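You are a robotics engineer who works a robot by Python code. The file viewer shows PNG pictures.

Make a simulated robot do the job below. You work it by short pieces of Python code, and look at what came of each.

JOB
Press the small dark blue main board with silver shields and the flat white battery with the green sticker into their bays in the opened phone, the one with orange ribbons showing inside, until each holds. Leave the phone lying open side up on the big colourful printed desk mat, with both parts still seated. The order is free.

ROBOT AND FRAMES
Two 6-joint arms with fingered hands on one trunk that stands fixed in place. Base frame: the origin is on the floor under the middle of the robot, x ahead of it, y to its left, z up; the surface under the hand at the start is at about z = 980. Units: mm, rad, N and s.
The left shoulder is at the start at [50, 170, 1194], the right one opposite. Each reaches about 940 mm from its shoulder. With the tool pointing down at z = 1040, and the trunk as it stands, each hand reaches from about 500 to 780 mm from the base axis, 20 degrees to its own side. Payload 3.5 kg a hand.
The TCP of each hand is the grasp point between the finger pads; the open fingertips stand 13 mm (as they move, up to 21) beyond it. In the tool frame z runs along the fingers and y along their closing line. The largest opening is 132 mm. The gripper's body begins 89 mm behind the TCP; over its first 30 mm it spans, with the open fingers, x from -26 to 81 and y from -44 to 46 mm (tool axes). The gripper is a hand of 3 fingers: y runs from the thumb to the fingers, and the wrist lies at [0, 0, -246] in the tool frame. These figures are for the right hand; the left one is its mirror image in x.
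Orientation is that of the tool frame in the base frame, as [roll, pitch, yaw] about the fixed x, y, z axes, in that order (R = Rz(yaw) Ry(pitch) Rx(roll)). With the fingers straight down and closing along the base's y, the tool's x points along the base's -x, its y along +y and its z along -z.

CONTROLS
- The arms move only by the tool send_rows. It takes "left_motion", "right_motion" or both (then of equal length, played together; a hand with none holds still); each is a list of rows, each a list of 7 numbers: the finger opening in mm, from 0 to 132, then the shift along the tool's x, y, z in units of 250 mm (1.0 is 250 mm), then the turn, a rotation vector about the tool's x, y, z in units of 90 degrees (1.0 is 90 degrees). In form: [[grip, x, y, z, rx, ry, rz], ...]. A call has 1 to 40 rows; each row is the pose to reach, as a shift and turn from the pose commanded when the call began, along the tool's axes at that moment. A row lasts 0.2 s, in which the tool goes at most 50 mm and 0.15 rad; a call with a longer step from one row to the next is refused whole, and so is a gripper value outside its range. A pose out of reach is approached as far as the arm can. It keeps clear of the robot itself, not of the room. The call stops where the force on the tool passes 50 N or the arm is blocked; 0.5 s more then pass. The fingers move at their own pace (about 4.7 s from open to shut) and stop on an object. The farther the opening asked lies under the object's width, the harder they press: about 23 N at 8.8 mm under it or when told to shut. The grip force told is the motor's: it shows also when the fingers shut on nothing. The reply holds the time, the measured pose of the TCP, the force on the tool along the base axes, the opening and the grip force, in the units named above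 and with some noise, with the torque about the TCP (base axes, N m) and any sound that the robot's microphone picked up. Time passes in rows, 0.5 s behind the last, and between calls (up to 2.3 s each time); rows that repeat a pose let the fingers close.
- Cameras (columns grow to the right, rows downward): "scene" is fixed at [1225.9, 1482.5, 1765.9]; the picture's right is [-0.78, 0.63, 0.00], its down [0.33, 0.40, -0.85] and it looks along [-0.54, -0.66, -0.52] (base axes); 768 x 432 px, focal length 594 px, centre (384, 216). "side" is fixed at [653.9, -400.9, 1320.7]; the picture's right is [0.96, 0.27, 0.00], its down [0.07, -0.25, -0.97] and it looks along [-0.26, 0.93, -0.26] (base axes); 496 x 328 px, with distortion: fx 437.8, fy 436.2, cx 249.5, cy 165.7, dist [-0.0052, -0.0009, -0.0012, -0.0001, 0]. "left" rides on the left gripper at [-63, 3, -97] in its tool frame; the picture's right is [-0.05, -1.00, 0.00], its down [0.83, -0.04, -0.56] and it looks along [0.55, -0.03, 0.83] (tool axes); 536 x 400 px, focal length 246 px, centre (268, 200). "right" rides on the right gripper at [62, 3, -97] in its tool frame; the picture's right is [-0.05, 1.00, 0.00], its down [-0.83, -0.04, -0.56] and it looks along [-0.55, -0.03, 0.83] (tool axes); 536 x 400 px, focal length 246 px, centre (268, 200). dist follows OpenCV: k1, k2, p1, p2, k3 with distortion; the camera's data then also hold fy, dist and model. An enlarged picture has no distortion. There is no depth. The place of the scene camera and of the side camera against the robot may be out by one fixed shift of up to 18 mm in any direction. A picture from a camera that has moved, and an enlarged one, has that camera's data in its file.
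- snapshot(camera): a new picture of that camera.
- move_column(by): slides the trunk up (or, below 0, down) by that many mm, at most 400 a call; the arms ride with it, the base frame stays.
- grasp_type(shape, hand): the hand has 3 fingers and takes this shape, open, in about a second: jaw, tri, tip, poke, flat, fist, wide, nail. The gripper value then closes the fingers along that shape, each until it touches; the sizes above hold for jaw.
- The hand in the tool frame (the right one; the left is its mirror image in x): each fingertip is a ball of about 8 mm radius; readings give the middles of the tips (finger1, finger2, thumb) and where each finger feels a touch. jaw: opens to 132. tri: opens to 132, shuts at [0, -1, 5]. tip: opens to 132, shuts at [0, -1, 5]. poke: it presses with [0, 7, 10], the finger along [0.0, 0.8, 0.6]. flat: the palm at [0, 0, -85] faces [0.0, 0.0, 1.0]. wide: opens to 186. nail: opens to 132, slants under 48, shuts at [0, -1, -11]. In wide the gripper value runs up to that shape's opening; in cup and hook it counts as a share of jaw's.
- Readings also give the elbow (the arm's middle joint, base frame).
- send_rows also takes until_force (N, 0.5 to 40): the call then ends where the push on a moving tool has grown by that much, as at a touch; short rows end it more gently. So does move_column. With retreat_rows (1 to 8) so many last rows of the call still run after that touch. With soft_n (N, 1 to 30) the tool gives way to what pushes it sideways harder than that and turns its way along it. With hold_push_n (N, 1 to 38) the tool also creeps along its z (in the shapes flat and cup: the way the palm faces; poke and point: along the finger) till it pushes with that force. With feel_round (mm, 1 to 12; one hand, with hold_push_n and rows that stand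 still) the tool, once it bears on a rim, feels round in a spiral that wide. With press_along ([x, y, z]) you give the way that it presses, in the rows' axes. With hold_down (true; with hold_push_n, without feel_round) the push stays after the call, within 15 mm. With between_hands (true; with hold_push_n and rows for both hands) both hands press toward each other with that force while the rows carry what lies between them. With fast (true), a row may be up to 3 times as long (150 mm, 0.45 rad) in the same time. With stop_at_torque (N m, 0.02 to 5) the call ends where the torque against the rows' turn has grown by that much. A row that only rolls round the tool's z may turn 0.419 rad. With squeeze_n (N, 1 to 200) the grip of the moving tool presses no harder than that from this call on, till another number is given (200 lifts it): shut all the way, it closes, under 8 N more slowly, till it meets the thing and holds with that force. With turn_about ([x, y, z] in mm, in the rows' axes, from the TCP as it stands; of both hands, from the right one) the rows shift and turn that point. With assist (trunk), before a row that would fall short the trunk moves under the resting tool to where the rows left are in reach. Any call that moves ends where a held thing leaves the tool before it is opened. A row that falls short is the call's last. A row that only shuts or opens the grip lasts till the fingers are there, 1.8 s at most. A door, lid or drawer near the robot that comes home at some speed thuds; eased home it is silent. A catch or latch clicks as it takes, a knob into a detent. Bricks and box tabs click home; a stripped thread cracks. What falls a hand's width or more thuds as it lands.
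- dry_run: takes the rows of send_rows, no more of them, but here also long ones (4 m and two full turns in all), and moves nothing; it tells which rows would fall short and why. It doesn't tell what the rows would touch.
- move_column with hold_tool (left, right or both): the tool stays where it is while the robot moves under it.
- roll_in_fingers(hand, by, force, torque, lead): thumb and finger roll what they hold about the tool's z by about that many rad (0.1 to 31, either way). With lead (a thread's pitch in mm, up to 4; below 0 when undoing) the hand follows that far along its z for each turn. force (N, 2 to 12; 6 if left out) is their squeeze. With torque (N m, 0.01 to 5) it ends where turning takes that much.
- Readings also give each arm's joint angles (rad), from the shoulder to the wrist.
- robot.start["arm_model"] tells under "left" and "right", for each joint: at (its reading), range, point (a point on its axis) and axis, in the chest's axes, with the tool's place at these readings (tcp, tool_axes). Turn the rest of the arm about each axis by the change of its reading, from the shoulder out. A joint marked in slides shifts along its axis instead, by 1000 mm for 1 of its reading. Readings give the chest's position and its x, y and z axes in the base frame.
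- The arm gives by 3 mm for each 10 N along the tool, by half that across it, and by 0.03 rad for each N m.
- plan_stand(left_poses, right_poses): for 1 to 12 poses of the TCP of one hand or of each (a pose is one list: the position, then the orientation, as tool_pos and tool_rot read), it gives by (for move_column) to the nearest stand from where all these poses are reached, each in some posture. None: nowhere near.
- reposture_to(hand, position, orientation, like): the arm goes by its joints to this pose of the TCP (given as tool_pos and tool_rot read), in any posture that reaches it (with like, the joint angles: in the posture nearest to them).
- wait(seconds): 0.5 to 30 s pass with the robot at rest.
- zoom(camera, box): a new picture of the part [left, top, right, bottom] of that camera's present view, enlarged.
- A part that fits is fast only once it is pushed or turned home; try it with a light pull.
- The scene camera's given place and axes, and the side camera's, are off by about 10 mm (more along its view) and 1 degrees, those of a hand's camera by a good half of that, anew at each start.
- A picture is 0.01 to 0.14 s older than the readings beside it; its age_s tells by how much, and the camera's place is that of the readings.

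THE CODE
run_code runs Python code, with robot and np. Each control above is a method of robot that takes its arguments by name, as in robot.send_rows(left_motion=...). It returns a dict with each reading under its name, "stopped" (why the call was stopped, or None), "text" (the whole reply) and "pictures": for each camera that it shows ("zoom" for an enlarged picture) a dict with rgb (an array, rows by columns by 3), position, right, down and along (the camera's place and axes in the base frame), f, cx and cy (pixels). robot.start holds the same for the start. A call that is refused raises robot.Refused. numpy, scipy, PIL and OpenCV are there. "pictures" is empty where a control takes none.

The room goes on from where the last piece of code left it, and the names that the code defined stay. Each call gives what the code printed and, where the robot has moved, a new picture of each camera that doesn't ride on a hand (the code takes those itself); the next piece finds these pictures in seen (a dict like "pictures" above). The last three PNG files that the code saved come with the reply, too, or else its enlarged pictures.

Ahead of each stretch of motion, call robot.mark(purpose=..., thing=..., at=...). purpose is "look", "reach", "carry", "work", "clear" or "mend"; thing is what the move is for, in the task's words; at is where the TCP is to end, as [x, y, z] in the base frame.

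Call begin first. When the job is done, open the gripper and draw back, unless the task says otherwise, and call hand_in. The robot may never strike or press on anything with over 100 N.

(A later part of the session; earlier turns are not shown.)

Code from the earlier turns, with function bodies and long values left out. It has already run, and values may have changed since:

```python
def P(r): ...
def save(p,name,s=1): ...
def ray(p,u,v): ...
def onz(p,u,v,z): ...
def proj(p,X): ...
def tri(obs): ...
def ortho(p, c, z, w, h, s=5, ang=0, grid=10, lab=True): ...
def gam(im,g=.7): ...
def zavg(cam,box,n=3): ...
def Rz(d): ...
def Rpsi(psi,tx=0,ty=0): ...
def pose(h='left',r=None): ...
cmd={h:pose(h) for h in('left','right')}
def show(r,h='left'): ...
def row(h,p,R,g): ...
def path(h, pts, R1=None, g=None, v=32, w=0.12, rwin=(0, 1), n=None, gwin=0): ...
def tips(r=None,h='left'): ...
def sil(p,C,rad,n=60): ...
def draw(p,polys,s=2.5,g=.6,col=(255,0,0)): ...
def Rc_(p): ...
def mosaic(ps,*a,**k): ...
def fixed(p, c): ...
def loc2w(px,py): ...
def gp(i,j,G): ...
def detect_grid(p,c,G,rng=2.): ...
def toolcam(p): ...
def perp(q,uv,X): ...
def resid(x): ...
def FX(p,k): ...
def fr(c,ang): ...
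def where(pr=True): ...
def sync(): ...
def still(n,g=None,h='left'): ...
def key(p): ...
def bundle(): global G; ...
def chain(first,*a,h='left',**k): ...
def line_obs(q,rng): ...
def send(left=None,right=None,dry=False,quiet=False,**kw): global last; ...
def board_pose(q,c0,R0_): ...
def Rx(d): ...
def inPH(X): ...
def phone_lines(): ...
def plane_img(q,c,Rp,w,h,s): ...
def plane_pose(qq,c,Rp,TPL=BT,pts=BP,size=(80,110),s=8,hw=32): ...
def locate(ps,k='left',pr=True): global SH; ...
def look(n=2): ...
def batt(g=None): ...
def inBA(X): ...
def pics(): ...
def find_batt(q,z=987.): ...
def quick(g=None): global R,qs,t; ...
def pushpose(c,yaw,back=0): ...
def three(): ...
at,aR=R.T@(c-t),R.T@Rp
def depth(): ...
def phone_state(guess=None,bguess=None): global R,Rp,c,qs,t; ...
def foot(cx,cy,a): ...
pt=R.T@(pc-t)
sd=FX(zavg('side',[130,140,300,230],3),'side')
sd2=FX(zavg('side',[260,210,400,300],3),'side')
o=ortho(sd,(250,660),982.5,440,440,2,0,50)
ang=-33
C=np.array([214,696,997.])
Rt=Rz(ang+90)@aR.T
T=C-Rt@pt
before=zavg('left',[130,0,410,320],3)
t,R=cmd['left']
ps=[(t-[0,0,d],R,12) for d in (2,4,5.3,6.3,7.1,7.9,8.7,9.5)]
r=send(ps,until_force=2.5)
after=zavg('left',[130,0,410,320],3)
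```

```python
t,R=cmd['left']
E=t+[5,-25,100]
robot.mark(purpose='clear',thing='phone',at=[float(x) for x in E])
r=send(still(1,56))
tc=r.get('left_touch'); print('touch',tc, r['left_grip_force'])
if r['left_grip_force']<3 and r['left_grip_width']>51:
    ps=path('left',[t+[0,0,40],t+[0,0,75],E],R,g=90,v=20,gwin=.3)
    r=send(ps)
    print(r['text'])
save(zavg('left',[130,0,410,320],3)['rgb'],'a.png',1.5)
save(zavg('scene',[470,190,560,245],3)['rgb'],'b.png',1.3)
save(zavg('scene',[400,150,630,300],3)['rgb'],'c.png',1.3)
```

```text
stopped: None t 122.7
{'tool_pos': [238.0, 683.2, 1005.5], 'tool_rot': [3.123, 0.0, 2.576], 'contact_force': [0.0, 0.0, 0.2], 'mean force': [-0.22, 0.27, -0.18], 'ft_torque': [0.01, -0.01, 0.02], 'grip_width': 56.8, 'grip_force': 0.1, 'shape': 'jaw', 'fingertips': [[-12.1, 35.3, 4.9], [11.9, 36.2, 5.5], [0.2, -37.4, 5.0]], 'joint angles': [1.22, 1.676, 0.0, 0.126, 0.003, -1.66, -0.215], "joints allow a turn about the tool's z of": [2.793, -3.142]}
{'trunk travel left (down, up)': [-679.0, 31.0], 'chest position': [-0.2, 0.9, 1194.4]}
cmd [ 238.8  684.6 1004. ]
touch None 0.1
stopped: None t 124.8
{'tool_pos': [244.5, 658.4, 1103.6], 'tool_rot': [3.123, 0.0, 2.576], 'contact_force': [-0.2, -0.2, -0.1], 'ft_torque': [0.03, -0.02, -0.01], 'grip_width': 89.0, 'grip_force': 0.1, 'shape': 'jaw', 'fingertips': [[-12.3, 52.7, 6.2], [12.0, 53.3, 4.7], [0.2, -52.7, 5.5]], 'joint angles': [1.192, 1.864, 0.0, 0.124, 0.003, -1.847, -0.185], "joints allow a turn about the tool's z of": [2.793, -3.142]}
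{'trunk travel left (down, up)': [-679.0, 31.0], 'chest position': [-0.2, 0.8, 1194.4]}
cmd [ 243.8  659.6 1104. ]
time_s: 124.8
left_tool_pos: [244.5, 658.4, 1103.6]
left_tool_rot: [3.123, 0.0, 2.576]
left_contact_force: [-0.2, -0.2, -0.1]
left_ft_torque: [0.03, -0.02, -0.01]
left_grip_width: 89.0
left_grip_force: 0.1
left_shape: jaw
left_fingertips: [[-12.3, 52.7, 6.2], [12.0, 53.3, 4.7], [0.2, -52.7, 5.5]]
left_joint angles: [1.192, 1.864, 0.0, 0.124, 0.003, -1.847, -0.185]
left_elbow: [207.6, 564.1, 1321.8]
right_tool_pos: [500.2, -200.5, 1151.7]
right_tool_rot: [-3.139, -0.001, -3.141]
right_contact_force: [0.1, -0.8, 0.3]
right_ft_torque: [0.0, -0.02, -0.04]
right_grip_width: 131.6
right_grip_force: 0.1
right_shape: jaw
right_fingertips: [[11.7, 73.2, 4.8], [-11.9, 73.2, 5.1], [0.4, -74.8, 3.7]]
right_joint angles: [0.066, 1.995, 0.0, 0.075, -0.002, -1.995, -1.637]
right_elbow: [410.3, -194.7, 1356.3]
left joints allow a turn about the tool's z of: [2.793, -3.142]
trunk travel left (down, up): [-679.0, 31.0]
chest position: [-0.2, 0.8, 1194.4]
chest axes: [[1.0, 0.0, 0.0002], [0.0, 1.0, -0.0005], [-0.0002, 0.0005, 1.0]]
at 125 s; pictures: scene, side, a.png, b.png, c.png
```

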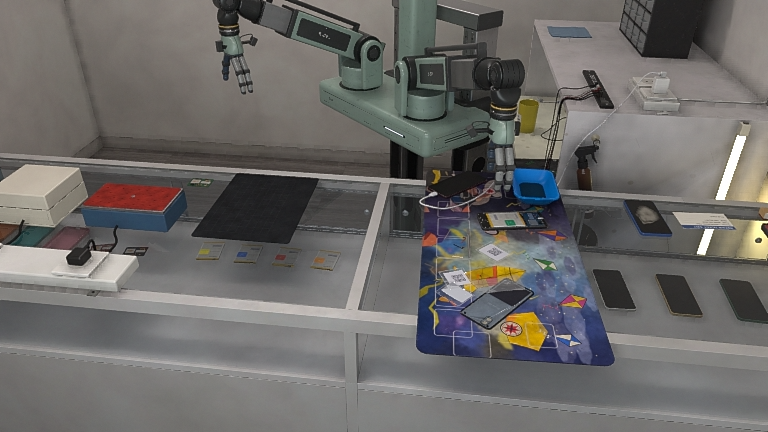

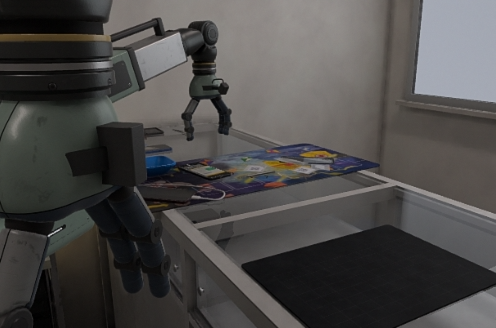

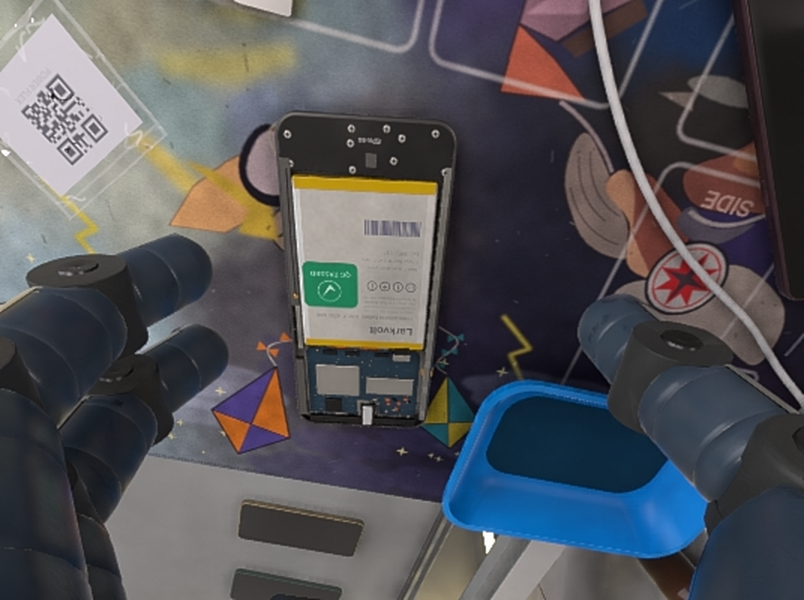

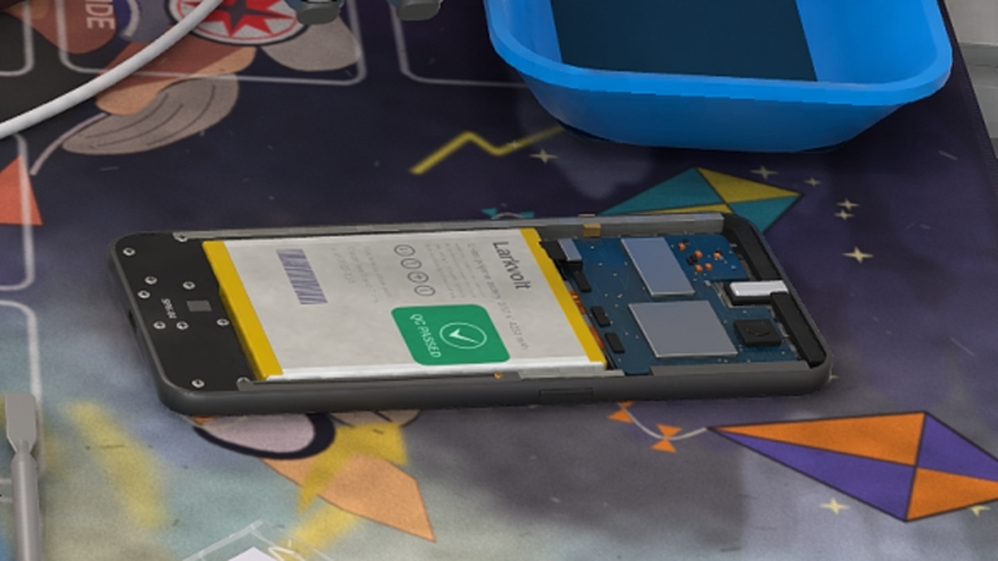

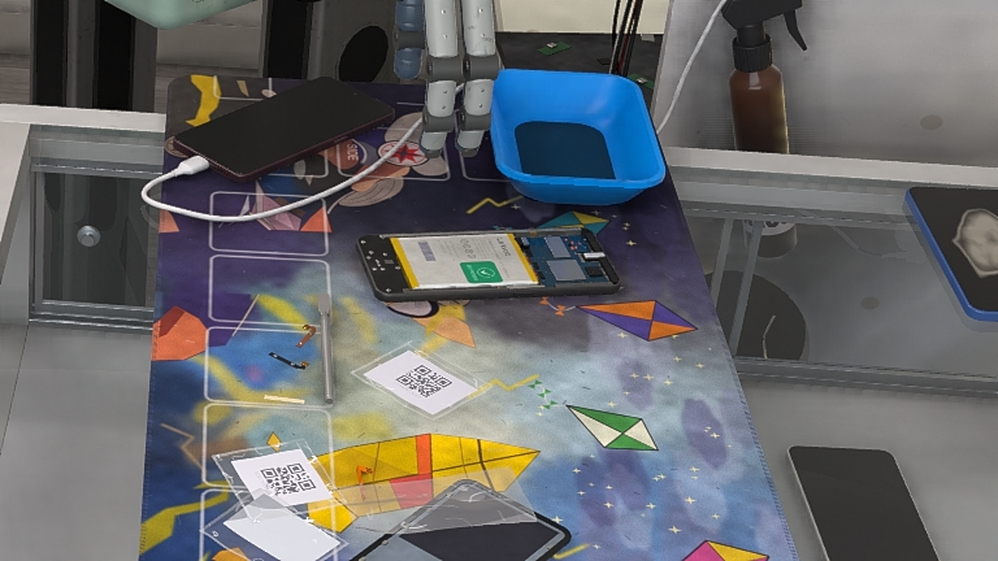

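```python
q=FX(zavg('left',[200,50,310,240],4),'left')
q2=FX(zavg('left',[205,170,295,237],4),'left')
save(gam(q2['rgb']),'a.png',1.6)
sz=FX(zavg('scene',[460,185,570,250],4),'scene')
sd=FX(zavg('side',[165,145,250,200],4),'side')
o1=ortho(q,(214,698),989.5,200,100,5,-33,0); o2=ortho(sz,(214,698),989.5,200,100,5,-33,0)
save(np.vstack([gam(o1),gam(o2)]),'b.png',1)
save(gam(sd['rgb']),'c.png',1.8)
```

```text
at 125 s; pictures: a.png, b.png, c.png
```

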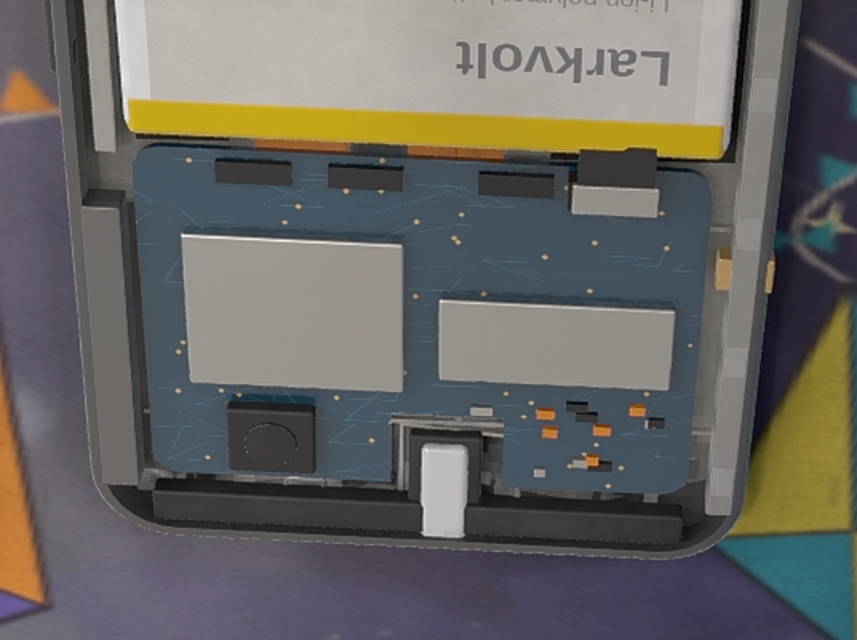

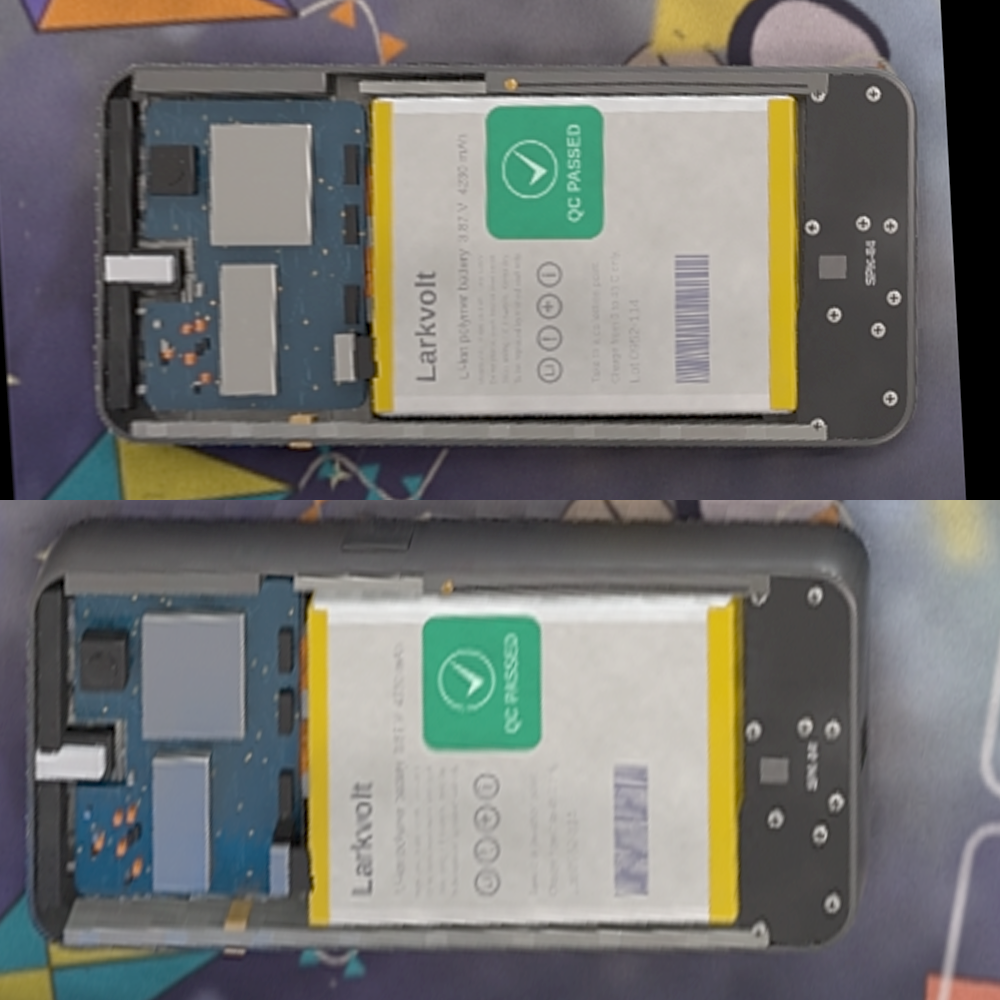

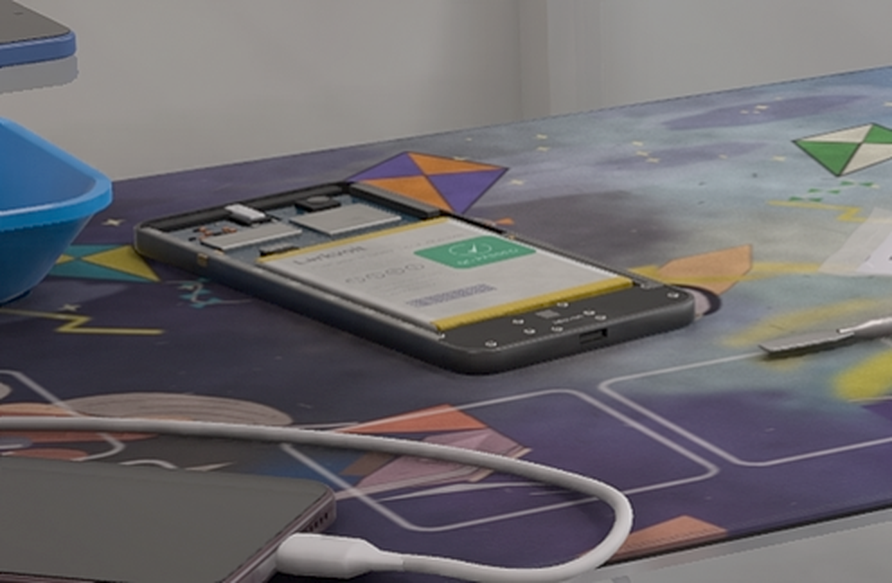

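Request:
hand_in()

```text
Handed in.
```

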